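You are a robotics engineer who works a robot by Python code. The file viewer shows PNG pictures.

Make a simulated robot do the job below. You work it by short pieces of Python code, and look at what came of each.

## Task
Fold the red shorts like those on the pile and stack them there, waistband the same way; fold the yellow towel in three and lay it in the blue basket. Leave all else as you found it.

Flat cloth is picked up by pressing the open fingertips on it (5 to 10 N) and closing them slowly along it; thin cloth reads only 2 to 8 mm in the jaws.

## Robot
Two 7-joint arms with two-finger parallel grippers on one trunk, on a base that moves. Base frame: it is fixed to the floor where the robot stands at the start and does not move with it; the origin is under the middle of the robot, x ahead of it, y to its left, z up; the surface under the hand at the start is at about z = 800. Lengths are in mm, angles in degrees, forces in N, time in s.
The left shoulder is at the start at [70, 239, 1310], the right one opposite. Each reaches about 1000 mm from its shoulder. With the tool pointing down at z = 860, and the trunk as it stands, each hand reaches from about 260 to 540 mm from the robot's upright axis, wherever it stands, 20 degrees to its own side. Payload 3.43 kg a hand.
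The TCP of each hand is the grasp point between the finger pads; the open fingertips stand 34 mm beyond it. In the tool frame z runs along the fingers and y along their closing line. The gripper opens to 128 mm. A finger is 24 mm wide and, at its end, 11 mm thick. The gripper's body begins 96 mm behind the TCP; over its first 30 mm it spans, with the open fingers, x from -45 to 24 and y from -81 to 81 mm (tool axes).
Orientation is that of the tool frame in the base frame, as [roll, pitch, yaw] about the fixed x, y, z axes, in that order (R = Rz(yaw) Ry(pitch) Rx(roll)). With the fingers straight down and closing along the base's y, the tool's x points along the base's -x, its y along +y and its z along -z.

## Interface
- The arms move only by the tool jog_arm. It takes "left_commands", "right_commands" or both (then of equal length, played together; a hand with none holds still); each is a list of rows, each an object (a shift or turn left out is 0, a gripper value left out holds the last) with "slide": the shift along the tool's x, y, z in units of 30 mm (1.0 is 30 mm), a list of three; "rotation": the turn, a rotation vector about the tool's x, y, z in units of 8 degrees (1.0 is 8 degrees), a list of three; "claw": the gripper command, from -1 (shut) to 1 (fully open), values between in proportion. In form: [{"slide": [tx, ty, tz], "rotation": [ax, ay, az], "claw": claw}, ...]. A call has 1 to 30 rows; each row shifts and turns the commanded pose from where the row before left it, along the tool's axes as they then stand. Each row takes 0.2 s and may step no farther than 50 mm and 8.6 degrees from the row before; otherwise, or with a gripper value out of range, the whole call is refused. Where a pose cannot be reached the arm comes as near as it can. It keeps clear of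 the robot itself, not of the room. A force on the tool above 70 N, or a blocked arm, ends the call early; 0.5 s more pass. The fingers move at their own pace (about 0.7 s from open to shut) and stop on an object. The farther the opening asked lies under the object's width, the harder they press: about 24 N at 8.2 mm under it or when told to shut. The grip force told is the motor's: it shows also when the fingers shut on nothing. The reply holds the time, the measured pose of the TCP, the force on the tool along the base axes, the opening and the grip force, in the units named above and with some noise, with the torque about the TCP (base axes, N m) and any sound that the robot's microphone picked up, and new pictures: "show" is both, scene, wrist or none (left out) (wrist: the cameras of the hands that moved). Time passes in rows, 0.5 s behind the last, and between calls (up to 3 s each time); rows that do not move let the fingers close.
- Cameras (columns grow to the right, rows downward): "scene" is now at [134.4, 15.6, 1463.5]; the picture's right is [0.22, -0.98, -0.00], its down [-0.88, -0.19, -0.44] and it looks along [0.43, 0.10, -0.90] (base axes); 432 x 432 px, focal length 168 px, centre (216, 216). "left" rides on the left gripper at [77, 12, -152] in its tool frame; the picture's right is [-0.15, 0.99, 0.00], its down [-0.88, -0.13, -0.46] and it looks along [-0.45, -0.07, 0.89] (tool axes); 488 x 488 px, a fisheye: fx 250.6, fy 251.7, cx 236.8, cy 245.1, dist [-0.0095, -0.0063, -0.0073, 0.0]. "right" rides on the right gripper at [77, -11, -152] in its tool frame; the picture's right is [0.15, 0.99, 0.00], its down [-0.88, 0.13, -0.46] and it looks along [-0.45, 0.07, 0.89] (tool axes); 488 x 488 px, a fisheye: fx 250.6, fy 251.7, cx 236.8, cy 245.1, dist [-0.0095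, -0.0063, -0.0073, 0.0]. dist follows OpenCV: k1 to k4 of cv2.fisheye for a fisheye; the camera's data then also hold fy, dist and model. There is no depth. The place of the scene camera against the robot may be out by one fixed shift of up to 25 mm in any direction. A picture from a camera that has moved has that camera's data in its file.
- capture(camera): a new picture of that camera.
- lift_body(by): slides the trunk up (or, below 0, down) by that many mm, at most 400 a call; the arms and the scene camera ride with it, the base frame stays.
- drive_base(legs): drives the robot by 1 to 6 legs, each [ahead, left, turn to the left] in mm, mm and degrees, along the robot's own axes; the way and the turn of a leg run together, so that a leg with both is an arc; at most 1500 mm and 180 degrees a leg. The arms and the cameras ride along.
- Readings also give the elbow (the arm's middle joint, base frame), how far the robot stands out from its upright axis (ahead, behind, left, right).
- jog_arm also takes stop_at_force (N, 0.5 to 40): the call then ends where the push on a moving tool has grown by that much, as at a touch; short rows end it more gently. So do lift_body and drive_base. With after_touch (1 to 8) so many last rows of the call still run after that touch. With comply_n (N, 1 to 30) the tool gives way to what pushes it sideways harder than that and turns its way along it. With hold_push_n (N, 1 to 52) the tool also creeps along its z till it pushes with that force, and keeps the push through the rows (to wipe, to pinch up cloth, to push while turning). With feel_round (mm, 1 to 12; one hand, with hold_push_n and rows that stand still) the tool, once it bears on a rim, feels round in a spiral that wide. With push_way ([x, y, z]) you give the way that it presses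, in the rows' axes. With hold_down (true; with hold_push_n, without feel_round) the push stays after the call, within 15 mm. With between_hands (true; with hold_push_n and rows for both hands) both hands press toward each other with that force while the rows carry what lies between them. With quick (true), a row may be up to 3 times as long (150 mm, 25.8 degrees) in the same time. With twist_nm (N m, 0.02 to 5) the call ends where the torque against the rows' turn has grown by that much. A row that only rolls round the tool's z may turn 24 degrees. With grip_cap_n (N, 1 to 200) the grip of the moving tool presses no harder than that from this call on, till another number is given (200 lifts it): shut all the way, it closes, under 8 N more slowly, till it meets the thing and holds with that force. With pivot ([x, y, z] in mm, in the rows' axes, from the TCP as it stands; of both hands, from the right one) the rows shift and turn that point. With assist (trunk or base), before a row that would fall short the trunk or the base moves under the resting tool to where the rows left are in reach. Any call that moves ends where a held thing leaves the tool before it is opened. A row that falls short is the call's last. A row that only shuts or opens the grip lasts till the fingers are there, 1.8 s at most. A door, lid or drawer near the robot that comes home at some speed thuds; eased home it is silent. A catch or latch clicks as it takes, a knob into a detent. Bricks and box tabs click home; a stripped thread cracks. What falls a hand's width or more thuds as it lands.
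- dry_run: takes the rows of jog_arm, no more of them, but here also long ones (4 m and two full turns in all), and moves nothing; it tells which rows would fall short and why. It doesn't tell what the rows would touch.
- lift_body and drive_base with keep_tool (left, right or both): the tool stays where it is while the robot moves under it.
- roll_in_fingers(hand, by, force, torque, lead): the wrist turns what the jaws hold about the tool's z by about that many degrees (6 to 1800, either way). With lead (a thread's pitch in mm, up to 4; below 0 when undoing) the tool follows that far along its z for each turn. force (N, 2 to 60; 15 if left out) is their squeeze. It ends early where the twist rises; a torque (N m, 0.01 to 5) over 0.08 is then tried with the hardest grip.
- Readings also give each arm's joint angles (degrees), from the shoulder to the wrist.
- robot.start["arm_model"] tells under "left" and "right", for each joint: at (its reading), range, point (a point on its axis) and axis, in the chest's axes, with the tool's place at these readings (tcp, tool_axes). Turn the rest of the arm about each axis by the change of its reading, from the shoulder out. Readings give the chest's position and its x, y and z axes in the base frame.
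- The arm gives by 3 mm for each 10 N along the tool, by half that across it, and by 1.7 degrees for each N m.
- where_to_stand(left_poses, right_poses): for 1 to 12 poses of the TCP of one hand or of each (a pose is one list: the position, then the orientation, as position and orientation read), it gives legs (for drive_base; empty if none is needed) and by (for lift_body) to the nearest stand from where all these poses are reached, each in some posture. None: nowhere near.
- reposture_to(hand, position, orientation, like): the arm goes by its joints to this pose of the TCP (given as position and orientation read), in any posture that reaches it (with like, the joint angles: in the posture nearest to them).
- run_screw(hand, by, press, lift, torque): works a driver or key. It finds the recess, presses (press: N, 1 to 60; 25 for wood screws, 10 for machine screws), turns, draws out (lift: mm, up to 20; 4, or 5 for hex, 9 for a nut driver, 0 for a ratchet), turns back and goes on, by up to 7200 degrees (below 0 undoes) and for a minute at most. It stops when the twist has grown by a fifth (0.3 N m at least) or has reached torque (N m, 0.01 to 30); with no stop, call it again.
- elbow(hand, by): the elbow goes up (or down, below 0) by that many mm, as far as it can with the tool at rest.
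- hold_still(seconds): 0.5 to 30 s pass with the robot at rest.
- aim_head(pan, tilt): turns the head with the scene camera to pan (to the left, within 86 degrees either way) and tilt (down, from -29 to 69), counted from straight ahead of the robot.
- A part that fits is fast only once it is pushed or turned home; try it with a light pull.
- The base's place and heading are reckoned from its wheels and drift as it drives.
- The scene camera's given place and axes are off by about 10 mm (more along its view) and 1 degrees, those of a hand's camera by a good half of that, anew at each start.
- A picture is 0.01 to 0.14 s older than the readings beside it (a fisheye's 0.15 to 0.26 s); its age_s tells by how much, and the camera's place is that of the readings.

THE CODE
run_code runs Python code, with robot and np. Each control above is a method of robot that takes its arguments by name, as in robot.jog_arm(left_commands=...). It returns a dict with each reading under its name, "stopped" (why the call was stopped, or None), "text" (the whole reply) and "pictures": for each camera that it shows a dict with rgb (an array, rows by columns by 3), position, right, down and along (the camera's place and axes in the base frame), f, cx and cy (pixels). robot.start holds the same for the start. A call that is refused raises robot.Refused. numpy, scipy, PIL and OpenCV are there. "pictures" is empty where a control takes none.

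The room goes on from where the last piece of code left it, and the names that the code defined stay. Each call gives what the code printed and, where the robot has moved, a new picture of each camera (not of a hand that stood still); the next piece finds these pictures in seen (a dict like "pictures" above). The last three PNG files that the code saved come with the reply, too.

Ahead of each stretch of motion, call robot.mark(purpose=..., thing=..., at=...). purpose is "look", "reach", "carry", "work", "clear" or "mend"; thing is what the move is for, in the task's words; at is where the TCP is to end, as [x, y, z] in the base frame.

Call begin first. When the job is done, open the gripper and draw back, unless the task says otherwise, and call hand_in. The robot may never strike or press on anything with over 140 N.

Request:
begin()

```text
The code runs in /workdir/runs/start0.
t: 0.0
left_position: [715.1, 103.6, 1036.6]
left_orientation: [179.9, 0.0, 180.0]
left_contact_force: [0.0, 0.0, 0.0]
left_torque: [0.0, 0.0, 0.0]
left_gripper_width: 128.0
left_gripper_force: 0.1
left_joint angles: [64.5, 10.9, -45.0, 73.3, 50.5, -115.6, 42.6]
left_elbow: [464.0, 298.0, 1148.0]
right_position: [430.7, -295.6, 1031.8]
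right_orientation: [179.9, 0.0, -180.0]
right_contact_force: [0.0, 0.0, 0.0]
right_torque: [0.0, 0.0, 0.0]
right_gripper_width: 128.0
right_gripper_force: 0.0
right_joint angles: [62.6, 60.4, -64.1, 135.2, -98.4, 100.3, -109.1]
right_elbow: [287.0, -598.0, 1214.0]
trunk travel left (down, up): [-791.0, 149.0]
robot x, y, heading: [1.5, 0.6, 0.1]
stands out: [770.0, 300.0, 380.0, 680.0]
chest position: [5.4, -1.5, 1310.1]
chest axes: [[1.0, 0.0, -0.0042], [0.0, 1.0, 0.0012], [0.0042, -0.0012, 1.0]]
head pan, tilt: [12.5, 63.6]
at 0 s; pictures: scene, right, left
```

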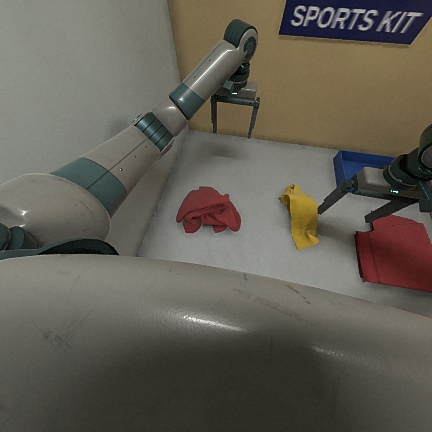

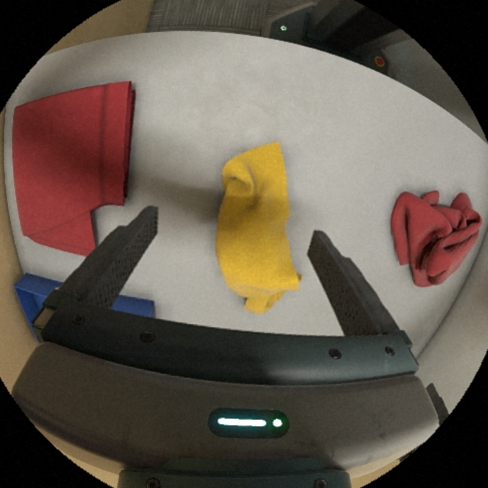

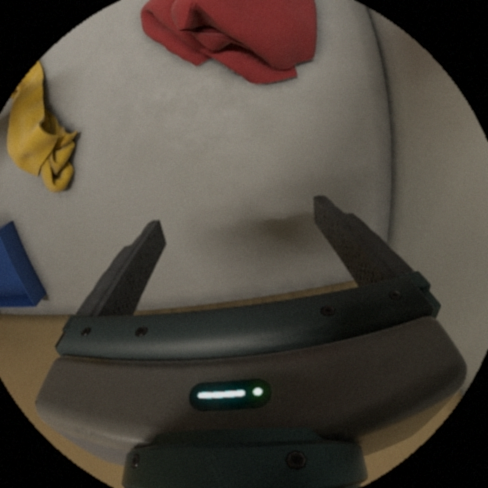

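```python
import numpy as np, cv2, json
from PIL import Image
print(robot.start.keys())
for k,v in robot.start.items():
    if k not in('pictures','text'): print(k, v)
for c,p in robot.start['pictures'].items():
    print(c,{k:(v if k!='rgb' else v.shape) for k,v in p.items()})
print([m for m in dir(robot) if not m.startswith('_')])
```

```text
dict_keys(['stopped', 'text', 't', 'left_position', 'left_orientation', 'left_contact_force', 'left_torque', 'left_gripper_width', 'left_gripper_force', 'left_joint angles', 'left_elbow', 'right_position', 'right_orientation', 'right_contact_force', 'right_torque', 'right_gripper_width', 'right_gripper_force', 'right_joint angles', 'right_elbow', 'trunk travel left (down, up)', 'robot x, y, heading', 'stands out', 'chest position', 'chest axes', 'head pan, tilt', 'pictures', 'arm_model'])
stopped None
t 0.0
left_position [715.1, 103.6, 1036.6]
left_orientation [179.9, 0.0, 180.0]
left_contact_force [0.0, 0.0, 0.0]
left_torque [0.0, 0.0, 0.0]
left_gripper_width 128.0
left_gripper_force 0.1
left_joint angles [64.5, 10.9, -45.0, 73.3, 50.5, -115.6, 42.6]
left_elbow [464.0, 298.0, 1148.0]
right_position [430.7, -295.6, 1031.8]
right_orientation [179.9, 0.0, -180.0]
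right_contact_force [0.0, 0.0, 0.0]
right_torque [0.0, 0.0, 0.0]
right_gripper_width 128.0
right_gripper_force 0.0
right_joint angles [62.6, 60.4, -64.1, 135.2, -98.4, 100.3, -109.1]
right_elbow [287.0, -598.0, 1214.0]
trunk travel left (down, up) [-791.0, 149.0]
robot x, y, heading [1.5, 0.6, 0.1]
stands out [770.0, 300.0, 380.0, 680.0]
chest position [5.4, -1.5, 1310.1]
chest axes [[1.0, 0.0, -0.0042], [0.0, 1.0, 0.0012], [0.0042, -0.0012, 1.0]]
head pan, tilt [12.5, 63.6]
arm_model {'left': {'at': [64.49, 10.93, -45.02, 73.33, 50.45, -115.63, 42.64], 'range': [[-66.0, 170.0], [-23.0, 147.0], [-147.0, 147.0], [2.0, 144.0], [-164.0, 164.0], [-115.0, 115.0], [-172.0, 172.0]], 'point': [[64.5, 164.8, 0.4], [64.5, 241.0, 0.4], [178.7, 265.3, -53.5], [458.7, 299.3, -160.3], [553.6, 246.0, -131.7], [704.7, 106.3, -31.4], [705.1, 106.2, -86.4]], 'axis': [[0.0, -1.0, 0.0012], [0.4269, 0.0011, 0.9043], [-0.8879, -0.1891, 0.4194], [-0.1808, -0.6949, -0.696], [-0.66, 0.6104, -0.438], [-0.6774, -0.7356, -0.0045], [-0.0075, 0.0008, 1.0]], 'slides': [False, False, False, False, False, False, False], 'tcp': [706.5, 106.1, -267.4], 'tool_axes': [[-1.0, 0.0, -0.0075], [0.0, 1.0, -0.0008], [0.0075, -0.0008, -1.0]]}, 'right': {'at': [62.63, 60.45, -64.14, 135.19, -98.4, 100.33, -109.08], 'range': [[-66.0, 170.0], [-23.0, 147.0], [-147.0, 147.0], [2.0, 144.0], [-164.0, 164.0], [-115.0, 115.0], [-172.0, 172.0]], 'point': [[64.5, -161.8, 0.8], [64.5, -237.9, 0.9], [121.0, -349.7, -27.9], [281.8, -596.2, -94.0], [347.1, -505.7, -79.0], [420.3, -292.8, -37.7], [420.7, -292.9, -92.7]], 'axis': [[0.0, -1.0, 0.0012], [-0.456, -0.001, -0.89], [0.439, -0.8701, -0.2239], [0.0727, -0.214, 0.9741], [0.3197, 0.9302, 0.1805], [-0.9452, 0.3264, -0.0077], [0.0077, -0.0014, -1.0]], 'slides': [False, False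, False, False, False, False, False], 'tcp': [422.1, -293.2, -273.7], 'tool_axes': [[-1.0, -0.0006, -0.0077], [-0.0006, 1.0, -0.0014], [0.0077, -0.0014, -1.0]]}}
scene {'position': array([ 134.4,   15.6, 1463.5]), 'right': array([ 0.2162, -0.9763, -0.002 ]), 'down': array([-0.8765, -0.1932, -0.4409]), 'along': array([ 0.43  ,  0.0971, -0.8976]), 'f': 167.5, 'cx': 216.0, 'cy': 216.0, 'age_s': 0.076, 'rgb': (432, 432, 3)}
right {'position': array([ 354.3, -306.5, 1184. ]), 'right': array([-0.1472,  0.9891,  0.001 ]), 'down': array([0.8806, 0.1306, 0.4553]), 'along': array([ 0.4502,  0.0679, -0.8903]), 'f': 250.6, 'cx': 236.8, 'cy': 245.1, 'fy': 251.7, 'dist': array([-0.0095, -0.0063, -0.0073,  0.    ]), 'model': 'fisheye', 'age_s': 0.219, 'rgb': (488, 488, 3)}
left {'position': array([ 636.5,  114.6, 1190. ]), 'right': array([0.1462, 0.9892, 0.0015]), 'down': array([ 0.8809, -0.1309,  0.4549]), 'along': array([ 0.4502, -0.0653, -0.8905]), 'f': 250.6, 'cx': 236.8, 'cy': 245.1, 'fy': 251.7, 'dist': array([-0.0095, -0.0063, -0.0073,  0.    ]), 'model': 'fisheye', 'age_s': 0.18, 'rgb': (488, 488, 3)}
['Refused', 'start']
at 0 s; pictures: none, as the robot has not moved
```

```python
from scipy.spatial.transform import Rotation as Rot
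from PIL import ImageDraw
def proj(p,P):
    P=np.asarray(P,float); d=P-p['position']
    x=d@p['right']; y=d@p['down']; z=d@p['along']
    if p.get('model')=='fisheye':
        r=np.hypot(x,y); th=np.arctan2(r,z); k=p['dist']
        td=th*(1+k[0]*th**2+k[1]*th**4+k[2]*th**6+k[3]*th**8)
        s=td/np.maximum(r,1e-9)
        u=p['cx']+p['f']*x*s; v=p['cy']+p['fy']*y*s
        bad=th>1.35
    else:
        u=p['cx']+p['f']*x/z; v=p['cy']+p['f']*y/z; bad=z<=1
    u=np.where(bad,-1e4,u); v=np.where(bad,-1e4,v)
    return np.stack([u,v],-1)
def ray(p,u,v):
    if p.get('model')=='fisheye':
        a=(u-p['cx'])/p['f']; b=(v-p['cy'])/p['fy']; td=np.hypot(a,b); th=td; k=p['dist']
        for _ in range(20):
            th=td/(1+k[0]*th**2+k[1]*th**4+k[2]*th**6)
        s=np.sin(th)/max(td,1e-9)
        d=a*s*p['right']+b*s*p['down']+np.cos(th)*p['along']
    else:
        d=(u-p['cx'])/p['f']*p['right']+(v-p['cy'])/p['f']*p['down']+p['along']
    return d/np.linalg.norm(d)
def unproj(p,u,v,z=800):
    d=ray(p,u,v); return p['position']+d*(z-p['position'][2])/d[2]
def tri(obs):
    A=np.zeros((3,3)); b=np.zeros(3)
    for p,u,v in obs:
        d=ray(p,u,v); M=np.eye(3)-np.outer(d,d); A+=M; b+=M@p['position']
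    X=np.linalg.solve(A,b)
    return X,[np.linalg.norm(np.cross(X-p['position'],ray(p,u,v))) for p,u,v in obs]
def ortho(p,xr=(200,900),yr=(-800,400),z=800,s=1.0,grid=50,gain=1.0,name=None):
    xs=np.arange(xr[1],xr[0],-1/s); ys=np.arange(yr[1],yr[0],-1/s)
    X,Y=np.meshgrid(xs,ys,indexing='ij')
    uv=proj(p,np.stack([X,Y,np.full_like(X,z)],-1)).astype(np.float32)
    im=cv2.remap(np.ascontiguousarray(p['rgb']),uv[...,0],uv[...,1],cv2.INTER_CUBIC)
    im=np.clip(im.astype(float)*gain,0,255).astype(np.uint8)
    I=Image.fromarray(im)
    if grid:
        d=ImageDraw.Draw(I,'RGBA')
        for x in range(int(np.ceil(xr[0]/grid)*grid),int(xr[1])+1,grid):
            r=(xr[1]-x)*s; d.line([(0,r),(I.width,r)],fill=(0,255,255,55)); d.text((2,r),str(x),fill=(255,255,255,255))
        for y in range(int(np.ceil(yr[0]/grid)*grid),int(yr[1])+1,grid):
            c=(yr[1]-y)*s; d.line([(c,0),(c,I.height)],fill=(0,255,255,55)); d.text((c+2,2),str(y),fill=(255,255,255,255))
    if name: I.save(name)
    return I
def zoom(p,box=None,k=2,name='z.png',gain=1.0):
    im=np.clip(p['rgb'].astype(float)*gain,0,255).astype(np.uint8)
    I=Image.fromarray(im)
    if box: I=I.crop(box)
    I=I.resize((int(I.width*k),int(I.height*k)),Image.BICUBIC); I.save(name); return I
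P0=robot.start['pictures']
ortho(P0['scene'],name='a.png',gain=1.4)
ortho(P0['right'],name='b.png')
ortho(P0['left'],name='c.png',gain=1.3)
```

```text
at 0 s; pictures: a.png, b.png, c.png
```

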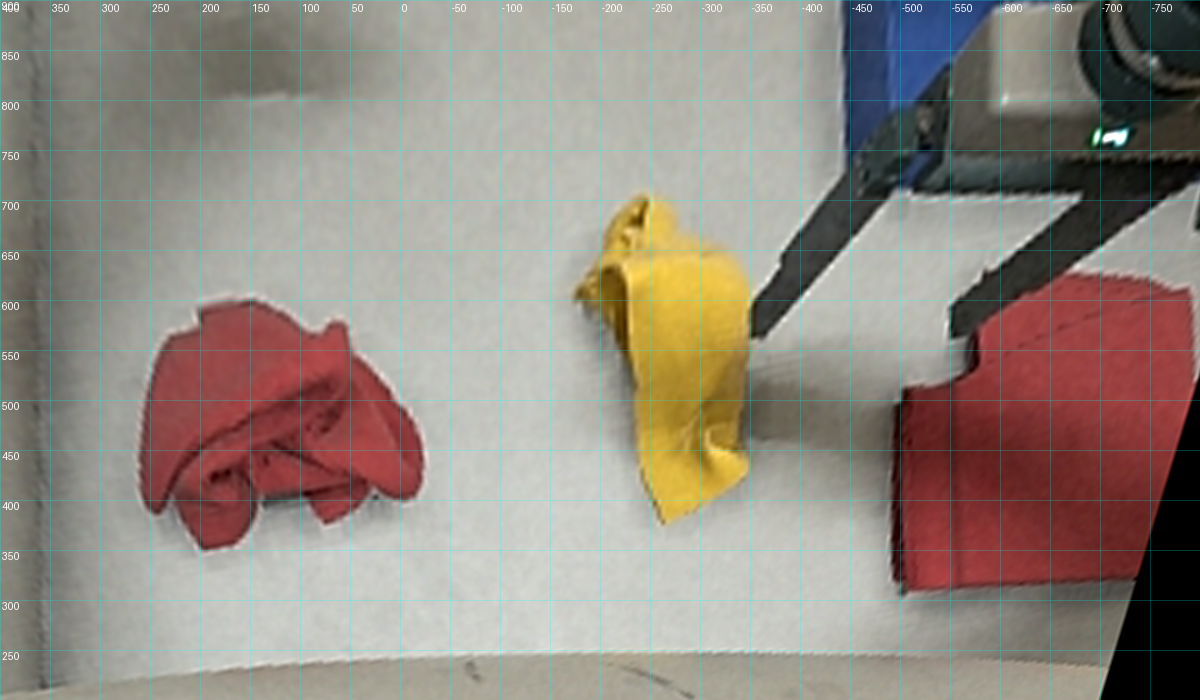

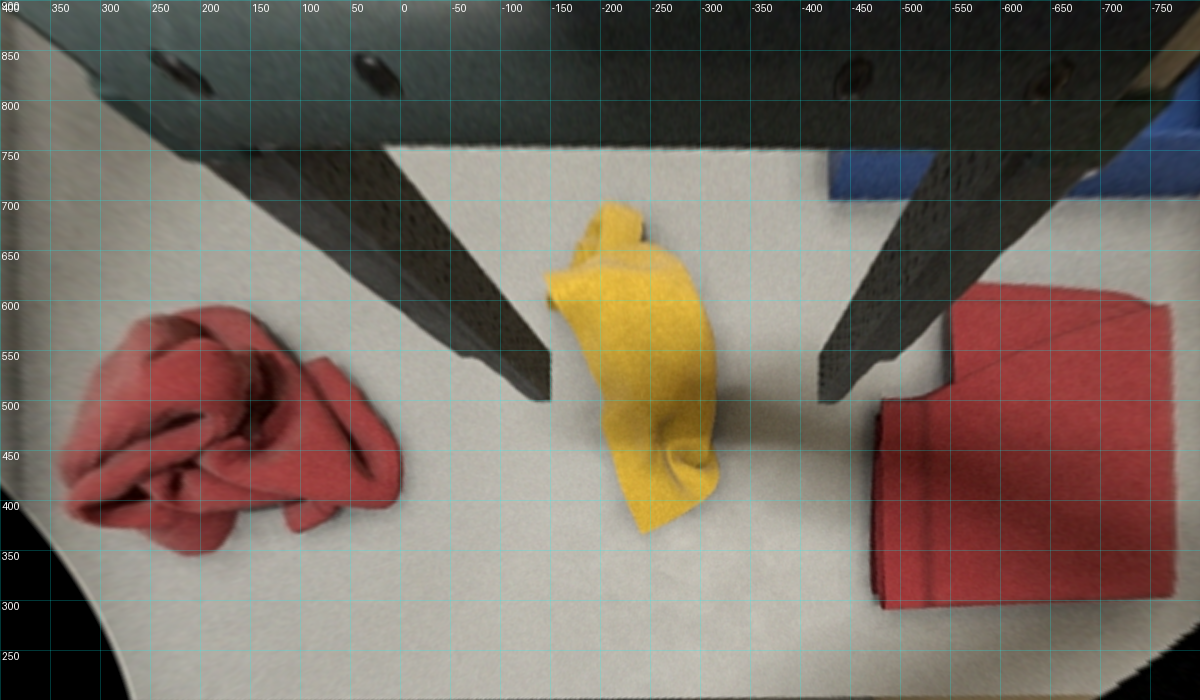

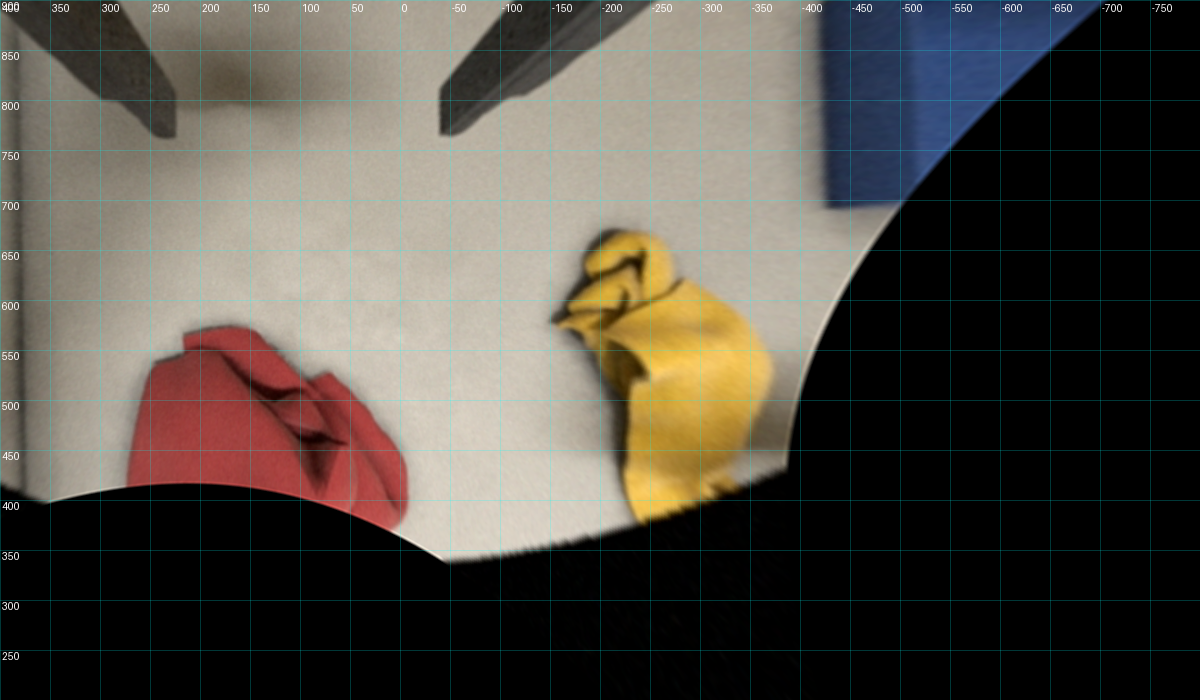

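```python
zoom(P0['scene'],(100,80,432,330),4,'a.png',1.5)
zoom(P0['right'],None,2.5,'b.png',1.2)
zoom(P0['left'],None,2.5,'c.png',1.4)
```

```text
at 0 s; pictures: a.png, b.png, c.png
```

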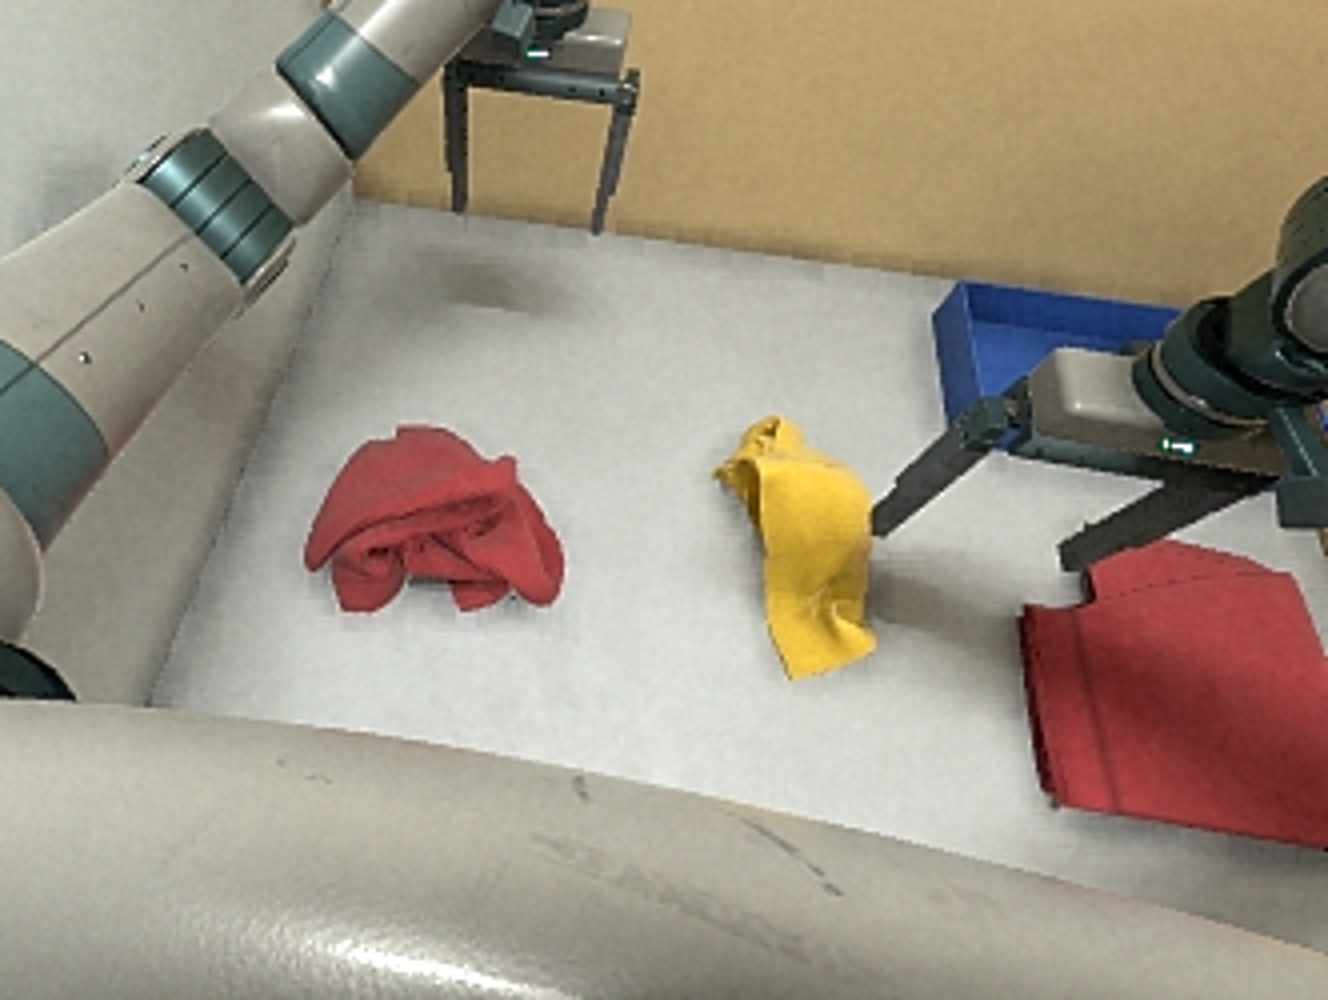

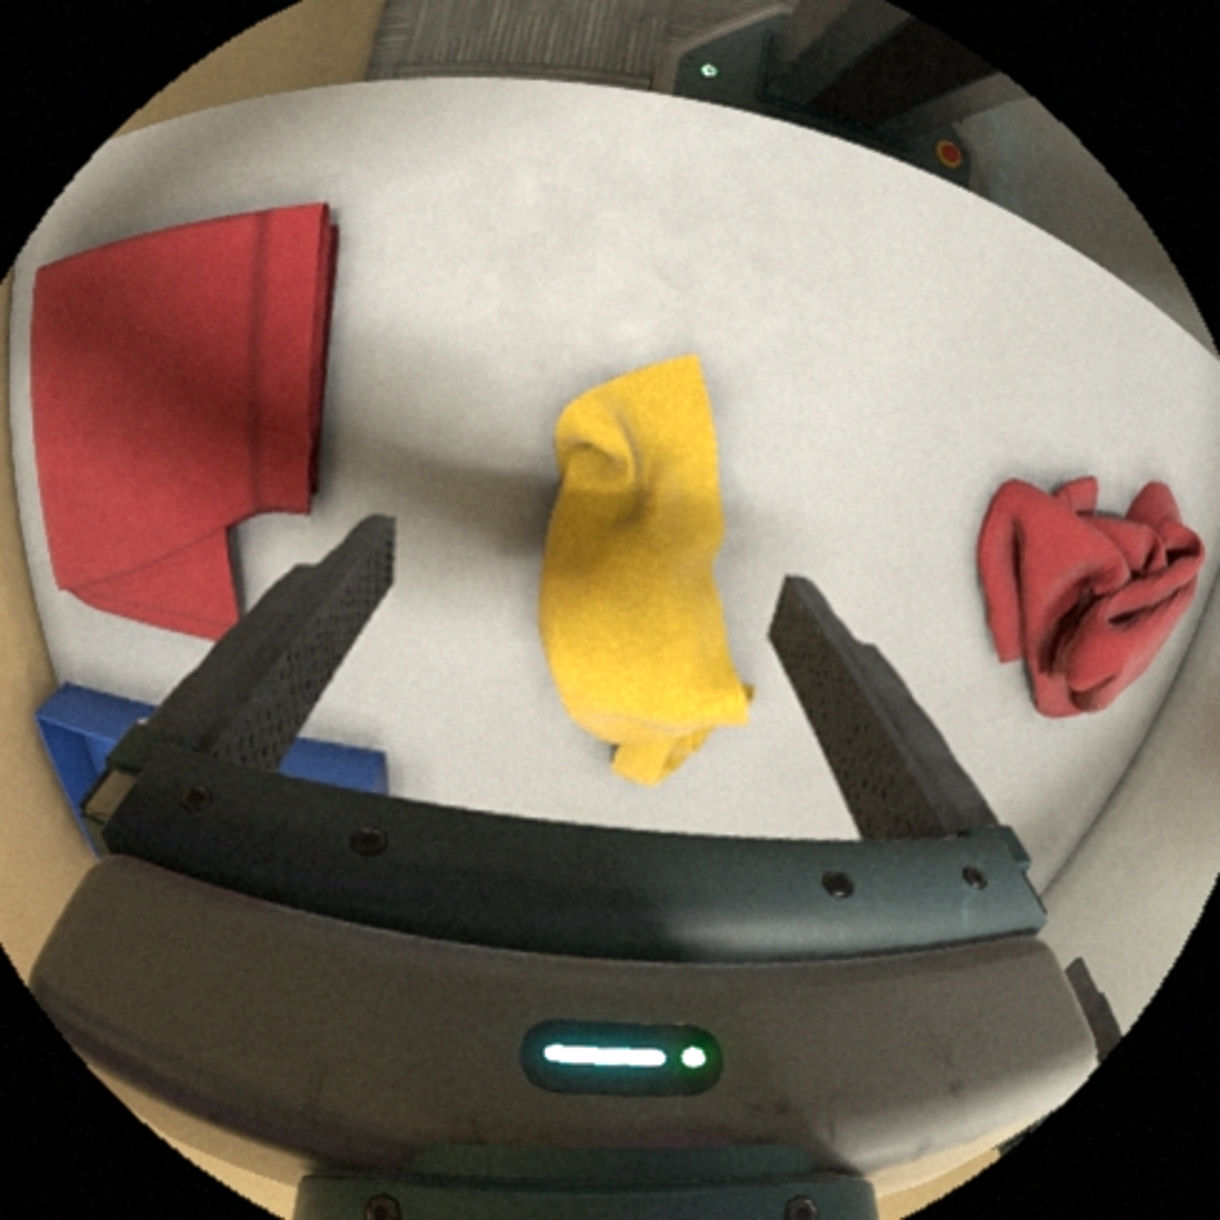

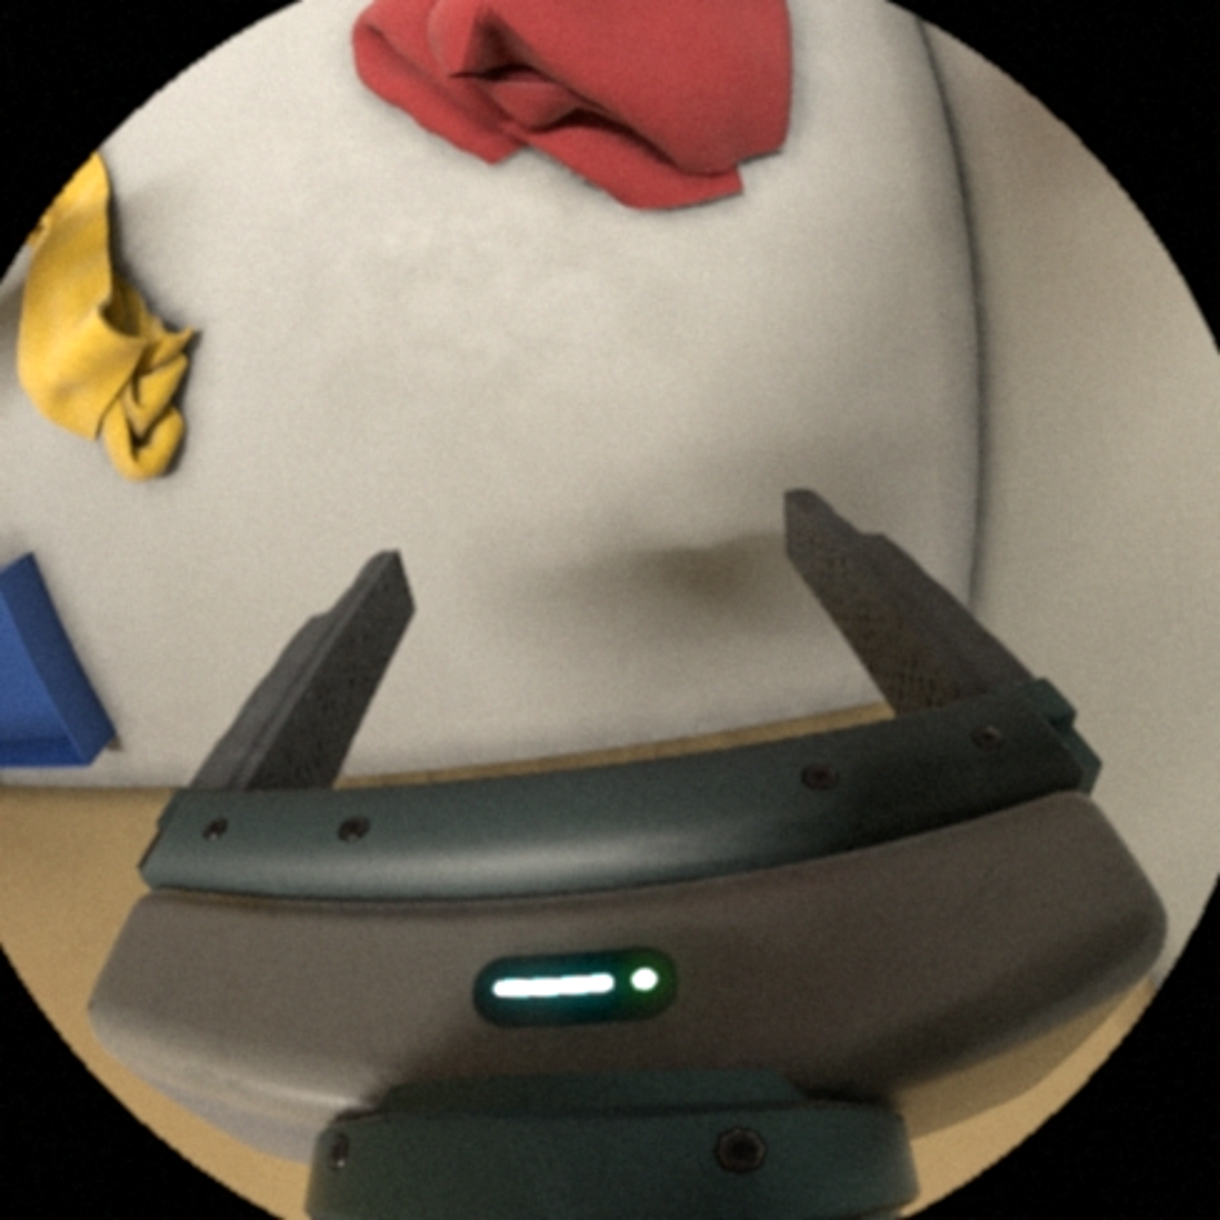

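```python
def cap(c,n=1):
    ims=[]
    for i in range(n):
        r=robot.capture(camera=c); p=r['pictures'][c]; ims.append(p['rgb'].astype(float))
    p=dict(p); p['rgb']=np.clip(np.mean(ims,0),0,255).astype(np.uint8); p['f32']=np.mean(ims,0)
    return p
R0=cap('right',8); S0=cap('scene',8); L0=cap('left',6)
ortho(R0,(250,700),(-850,-400),z=820,s=2.5,grid=0,name='a.png',gain=1.4)
ortho(S0,(250,700),(-850,-400),z=820,s=2.5,grid=0,name='b.png',gain=1.8)
zoom(R0,(0,60,160,270),6,'c.png',1.6)
print(robot.capture(camera='scene')['text'])
```

```text
taken
at 0 s; pictures: a.png, b.png, c.png
```

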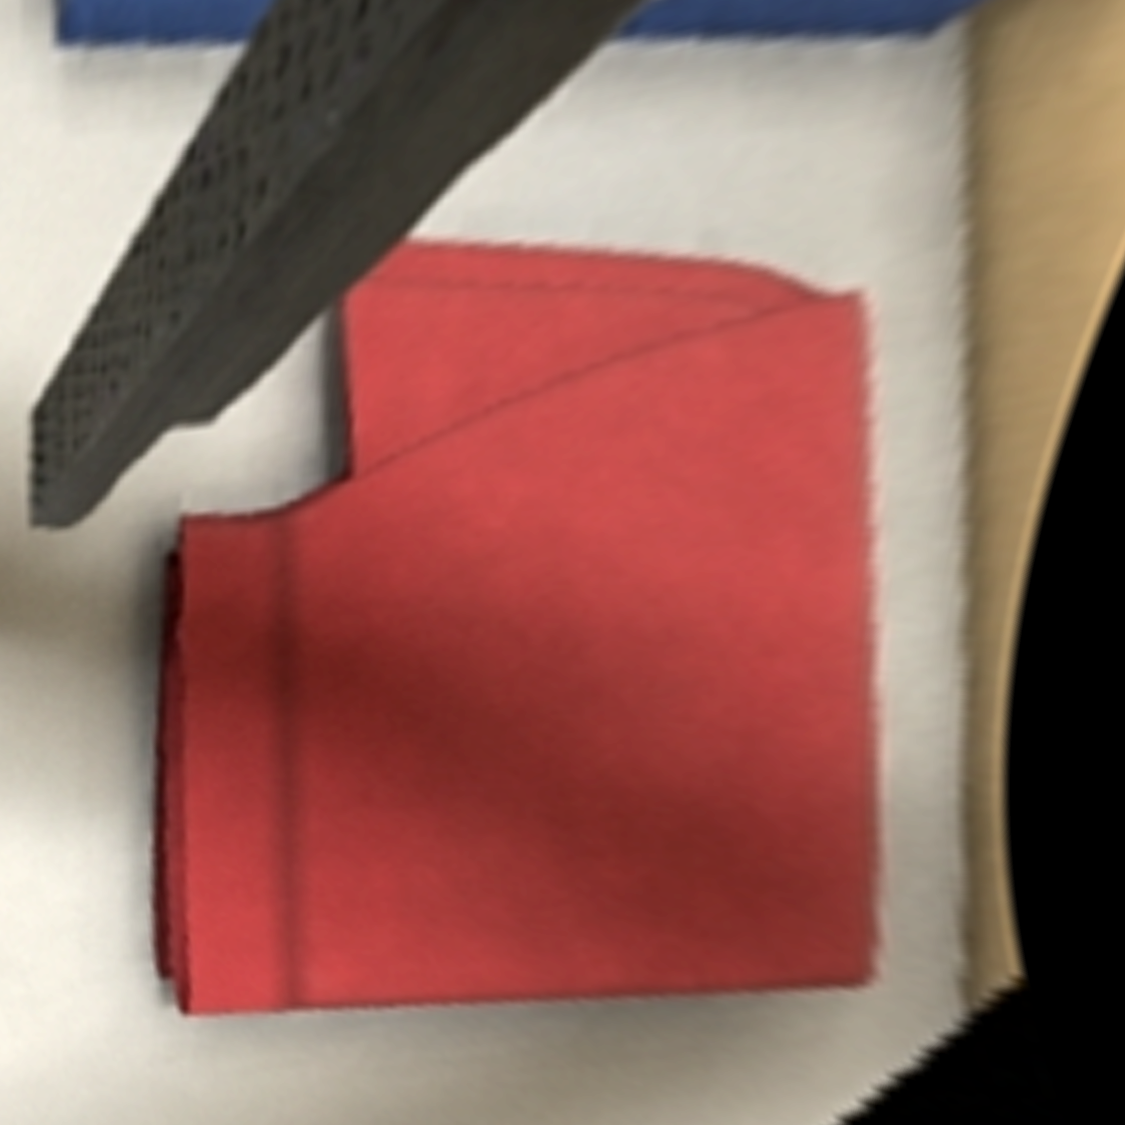

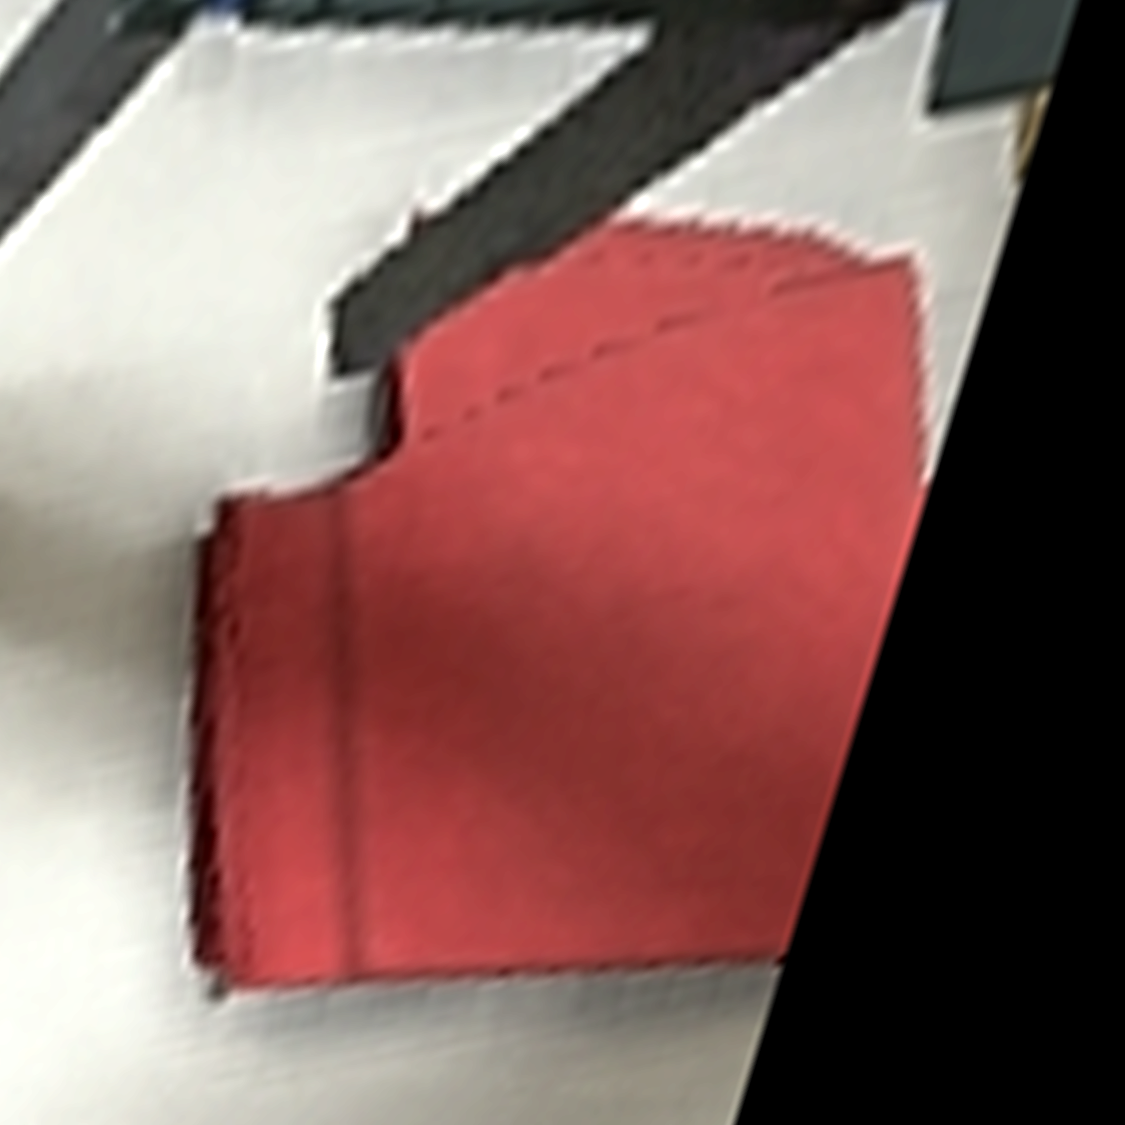

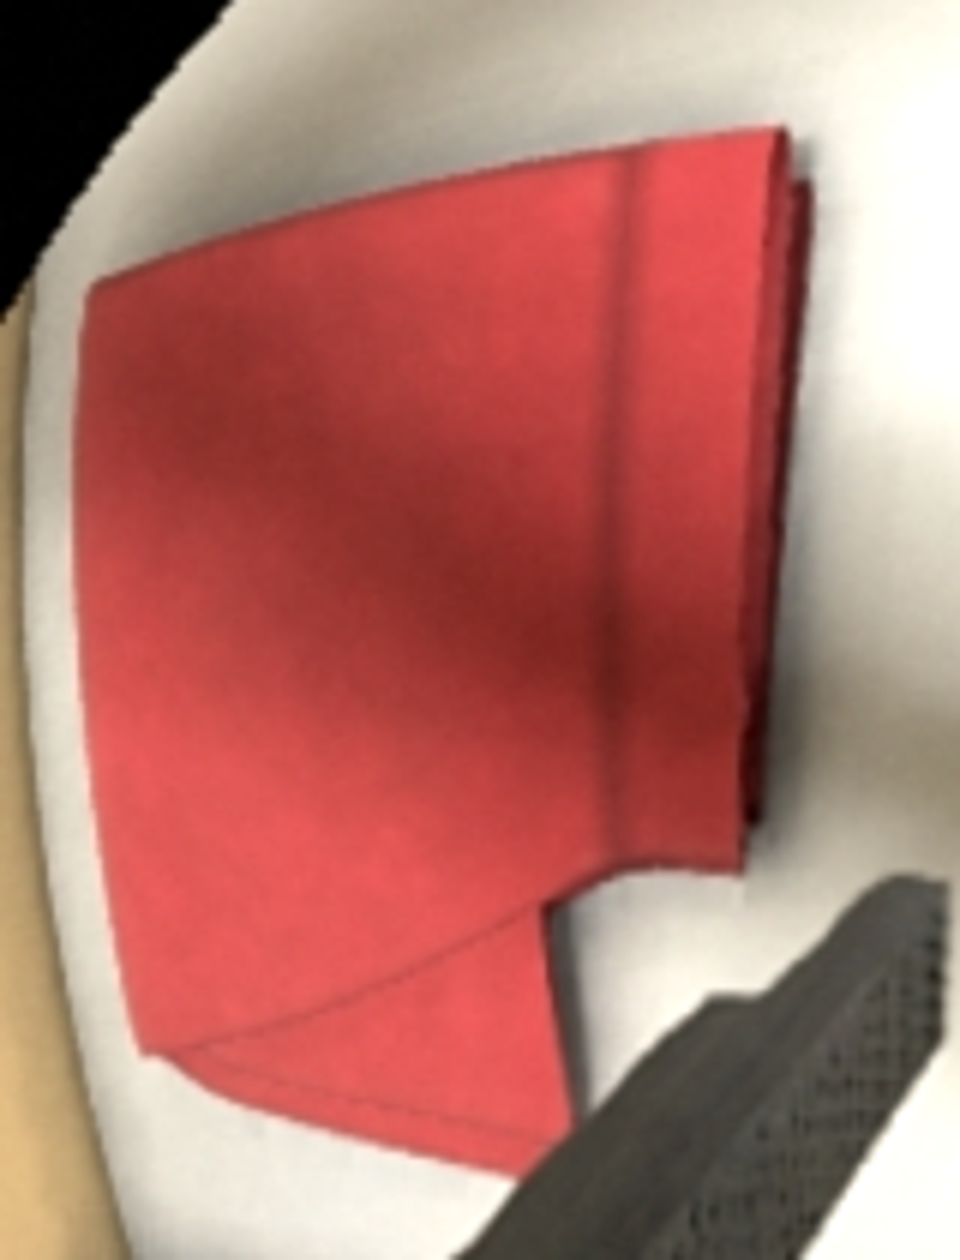

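```python
zoom(S0,None,2.8,'a.png',1.6)
ortho(R0,(100,1150),(-900,550),z=800,s=0.9,name='b.png')
ortho(L0,(100,1150),(-900,550),z=800,s=0.9,name='c.png',gain=1.3)
for uv in [(168,0),(178,66),(188,128),(137,256)]:
    print(uv,ray(S0,*uv),unproj(S0,*uv))
```

```text
(168, 0) [ 0.90438677  0.37786    -0.19825841] [3161.05917634 1280.16231233  800.        ]
(178, 66) [ 0.85641573  0.36111639 -0.36898109] [1674.40260765  664.9577353   800.        ]
(188, 128) [ 0.74819889  0.31685156 -0.58292667] [986.01648017 376.24743979 800.        ]
(137, 256) [ 0.1049511   0.45212145 -0.88576039] [213.01612742 354.27237988 800.        ]
at 0 s; pictures: a.png, b.png, c.png
```

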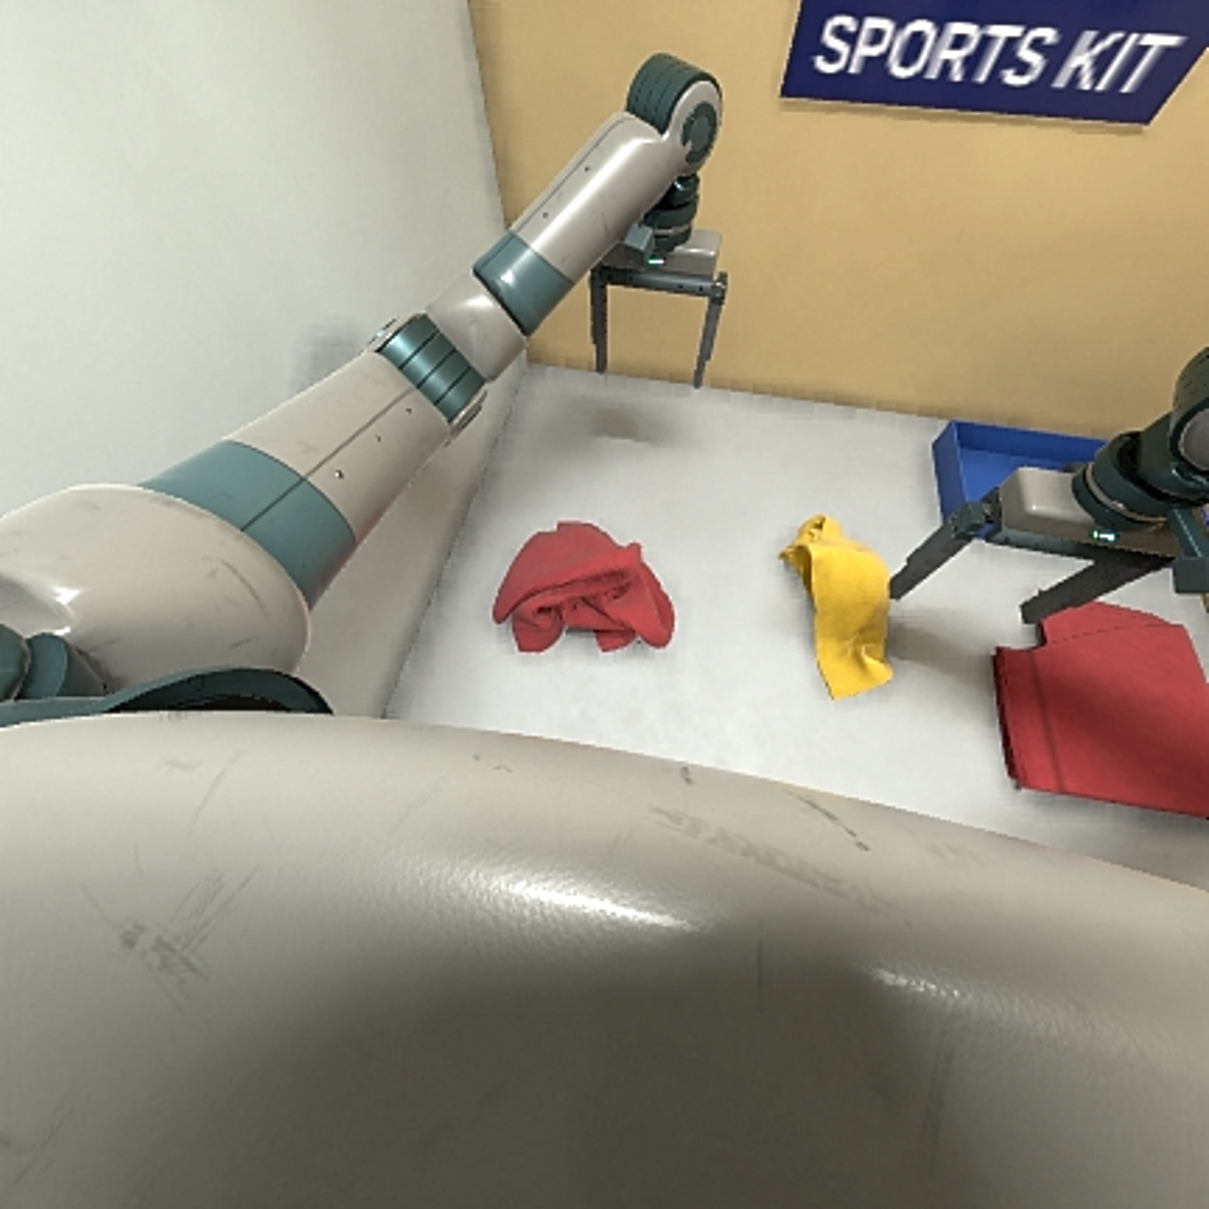

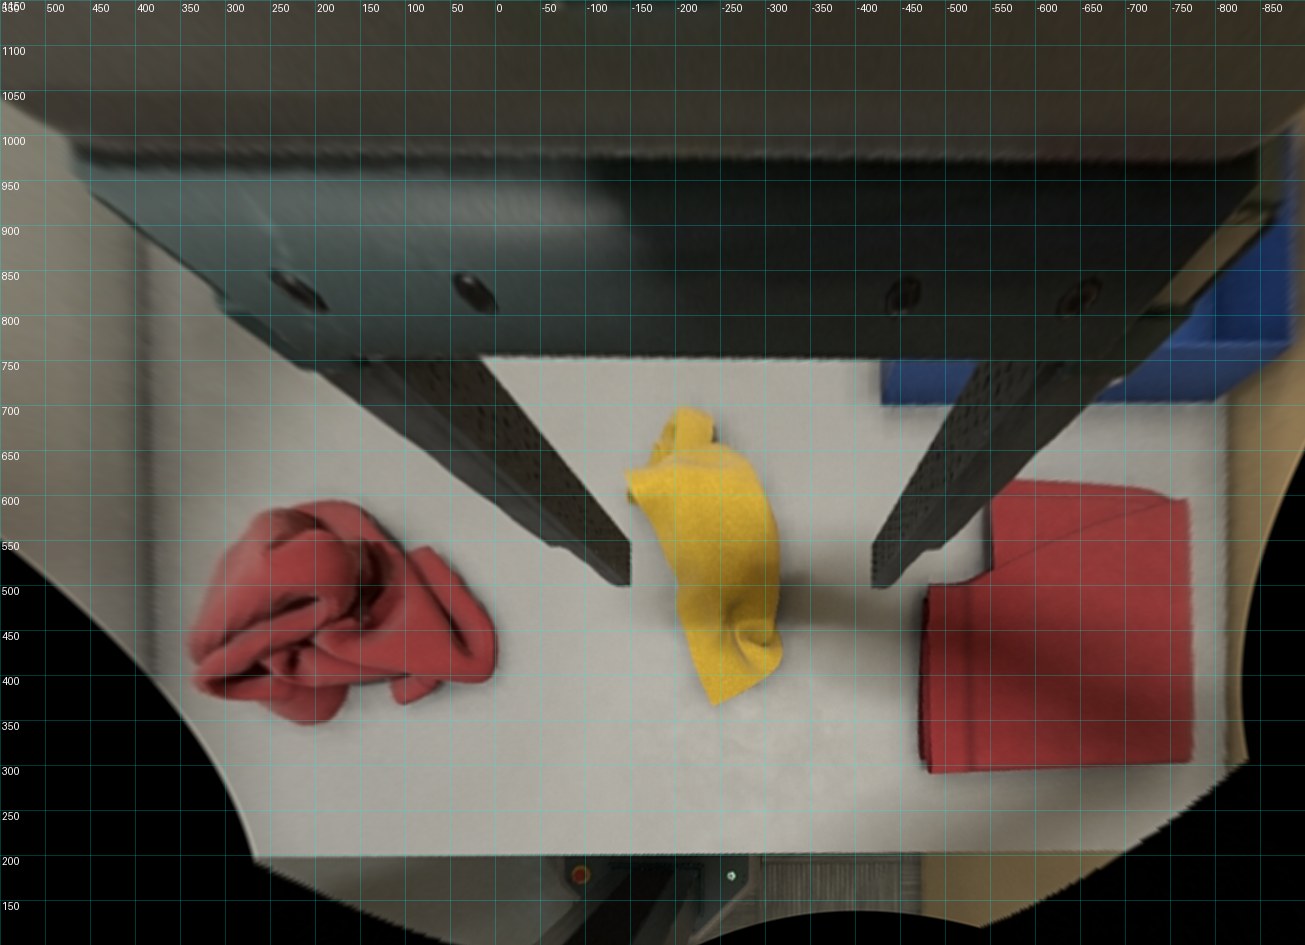

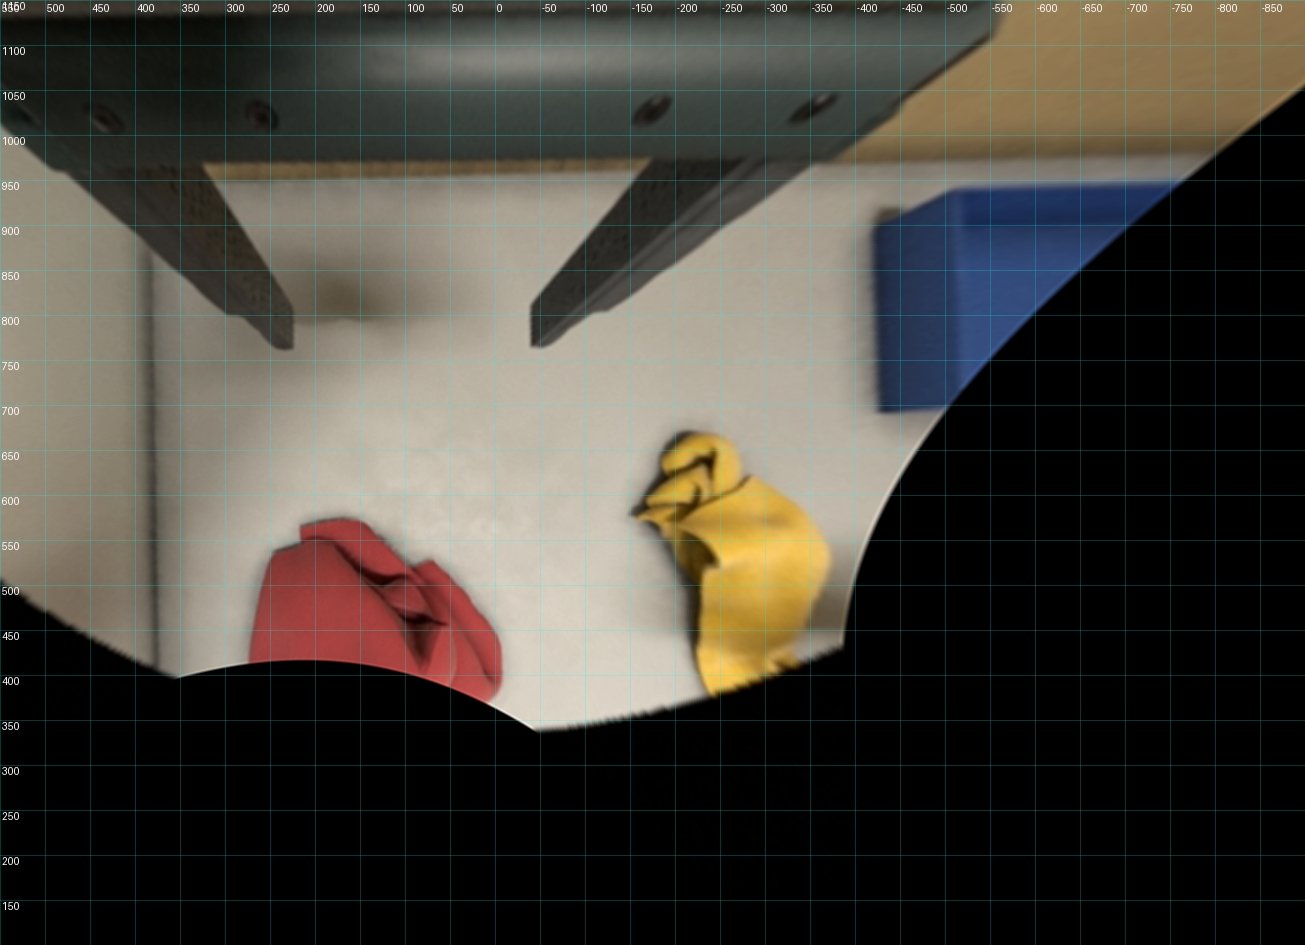

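```python
AM=robot.start['arm_model']
ST=dict(robot.start)
def fk(h,q,chest=None,axes=None,full=False):
    m=AM[h]; R=np.eye(3); t=np.zeros(3); pts=[]; axs=[]
    for i in range(7):
        a=np.array(m['axis'][i]); a=a/np.linalg.norm(a); p=np.array(m['point'][i])
        pts.append(R@p+t); axs.append(R@a)
        Ri=Rot.from_rotvec(a*np.radians(q[i]-m['at'][i])).as_matrix()
        t=t+R@(p-Ri@p); R=R@Ri
    tcp=R@np.array(m['tcp'])+t; T=R@np.array(m['tool_axes']).T
    c=np.array(ST['chest position'] if chest is None else chest); C=np.array(ST['chest axes'] if axes is None else axes).T
    out=(c+C@tcp, C@T)
    if full: return out+([c+C@p for p in pts],[C@a for a in axs])
    return out
for h in('left','right'):
    p,T,pts,ax=fk(h,ST[h+'_joint angles'],full=True); print(p,T.round(3)); print(np.round(pts))
    print([round(np.linalg.norm(pts[i+1]-pts[i])) for i in range(6)])
r=robot.dry_run(left_commands=[{'slide':[5,0,0]}]); print(r['text'], r.keys())
r=robot.dry_run(left_commands=[{'slide':[8,0,6]}]); print(r['text'])
r=robot.dry_run(left_commands=[{'slide':[0,0,6.5]}]); print(r['text'])
r=robot.dry_run(left_commands=[{'slide':[-3,0,6.5]}]); print(r['text'])
```

```text
[ 710.79434381  104.44807833 1039.97777456] [[-1.     0.001  0.003]
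 [ 0.001  1.    -0.001]
 [-0.003 -0.001 -1.   ]]
[[  70.  163. 1310.]
 [  70.  239. 1311.]
 [ 184.  264. 1256.]
 [ 463.  298. 1148.]
 [ 559.  244. 1176.]
 [ 710.  105. 1276.]
 [ 710.  105. 1221.]]
[76, 129, 302, 113, 229, 55]
[ 426.40275657 -293.81355754 1034.27586162] [[-1.    -0.002  0.004]
 [-0.002  1.     0.001]
 [-0.004  0.001 -1.   ]]
[[  70. -163. 1310.]
 [  70. -239. 1310.]
 [ 126. -351. 1281.]
 [ 287. -597. 1214.]
 [ 352. -507. 1229.]
 [ 426. -294. 1270.]
 [ 426. -294. 1215.]]
[76, 129, 302, 113, 229, 55]
every row is in reach dict_keys(['stopped', 'text', 'every row is in reach', 'pictures'])
every row is in reach
every row is in reach
left hand would fall short: row 1 (row 1: the arm is stretched; short by 19.0 mm and 0.0 degrees; the last pose is in reach with the trunk moved by -50.0 mm; with assist the robot looks for a place from which the rows are in reach)
at 0 s; pictures: scene
```

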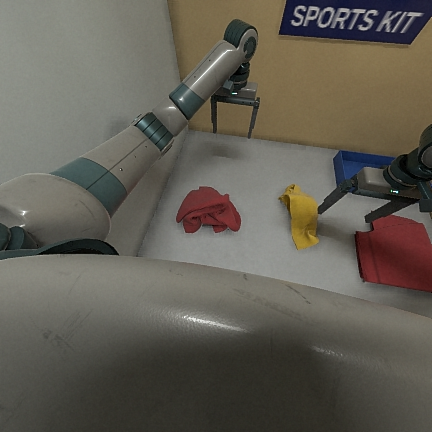

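```python
def Rof(o): return Rot.from_euler('xyz',o,degrees=True).as_matrix()
def pose(h,s=None):
    s=s or ST; return np.array(s[h+'_position'],float),Rof(s[h+'_orientation'])
def overlay(p,pts,box=None,k=3,name='z.png',gain=1.3):
    I=zoom(p,box,k,name,gain); d=ImageDraw.Draw(I); b=box or (0,0)
    for i,P in enumerate(pts):
        u,v=proj(p,P); u=(u+.5-b[0])*k; v=(v+.5-b[1])*k
        d.ellipse([u-3,v-3,u+3,v+3],outline=(0,255,0)); d.text((u+4,v),str(i),fill=(0,255,0))
    I.save(name)
for h,p,nm in(('right',R0,'a.png'),('left',L0,'b.png')):
    t,R=pose(h); pts=[t+R@np.array([a,b,34]) for a in(-12,12) for b in(-75,-64,64,75)]
    overlay(p,pts,(100,130,380,330),4.5,nm,1.8)
zoom(L0,(0,40,110,210),7,'c.png',1.5)
```

```text
at 0 s; pictures: a.png, b.png, c.png
```

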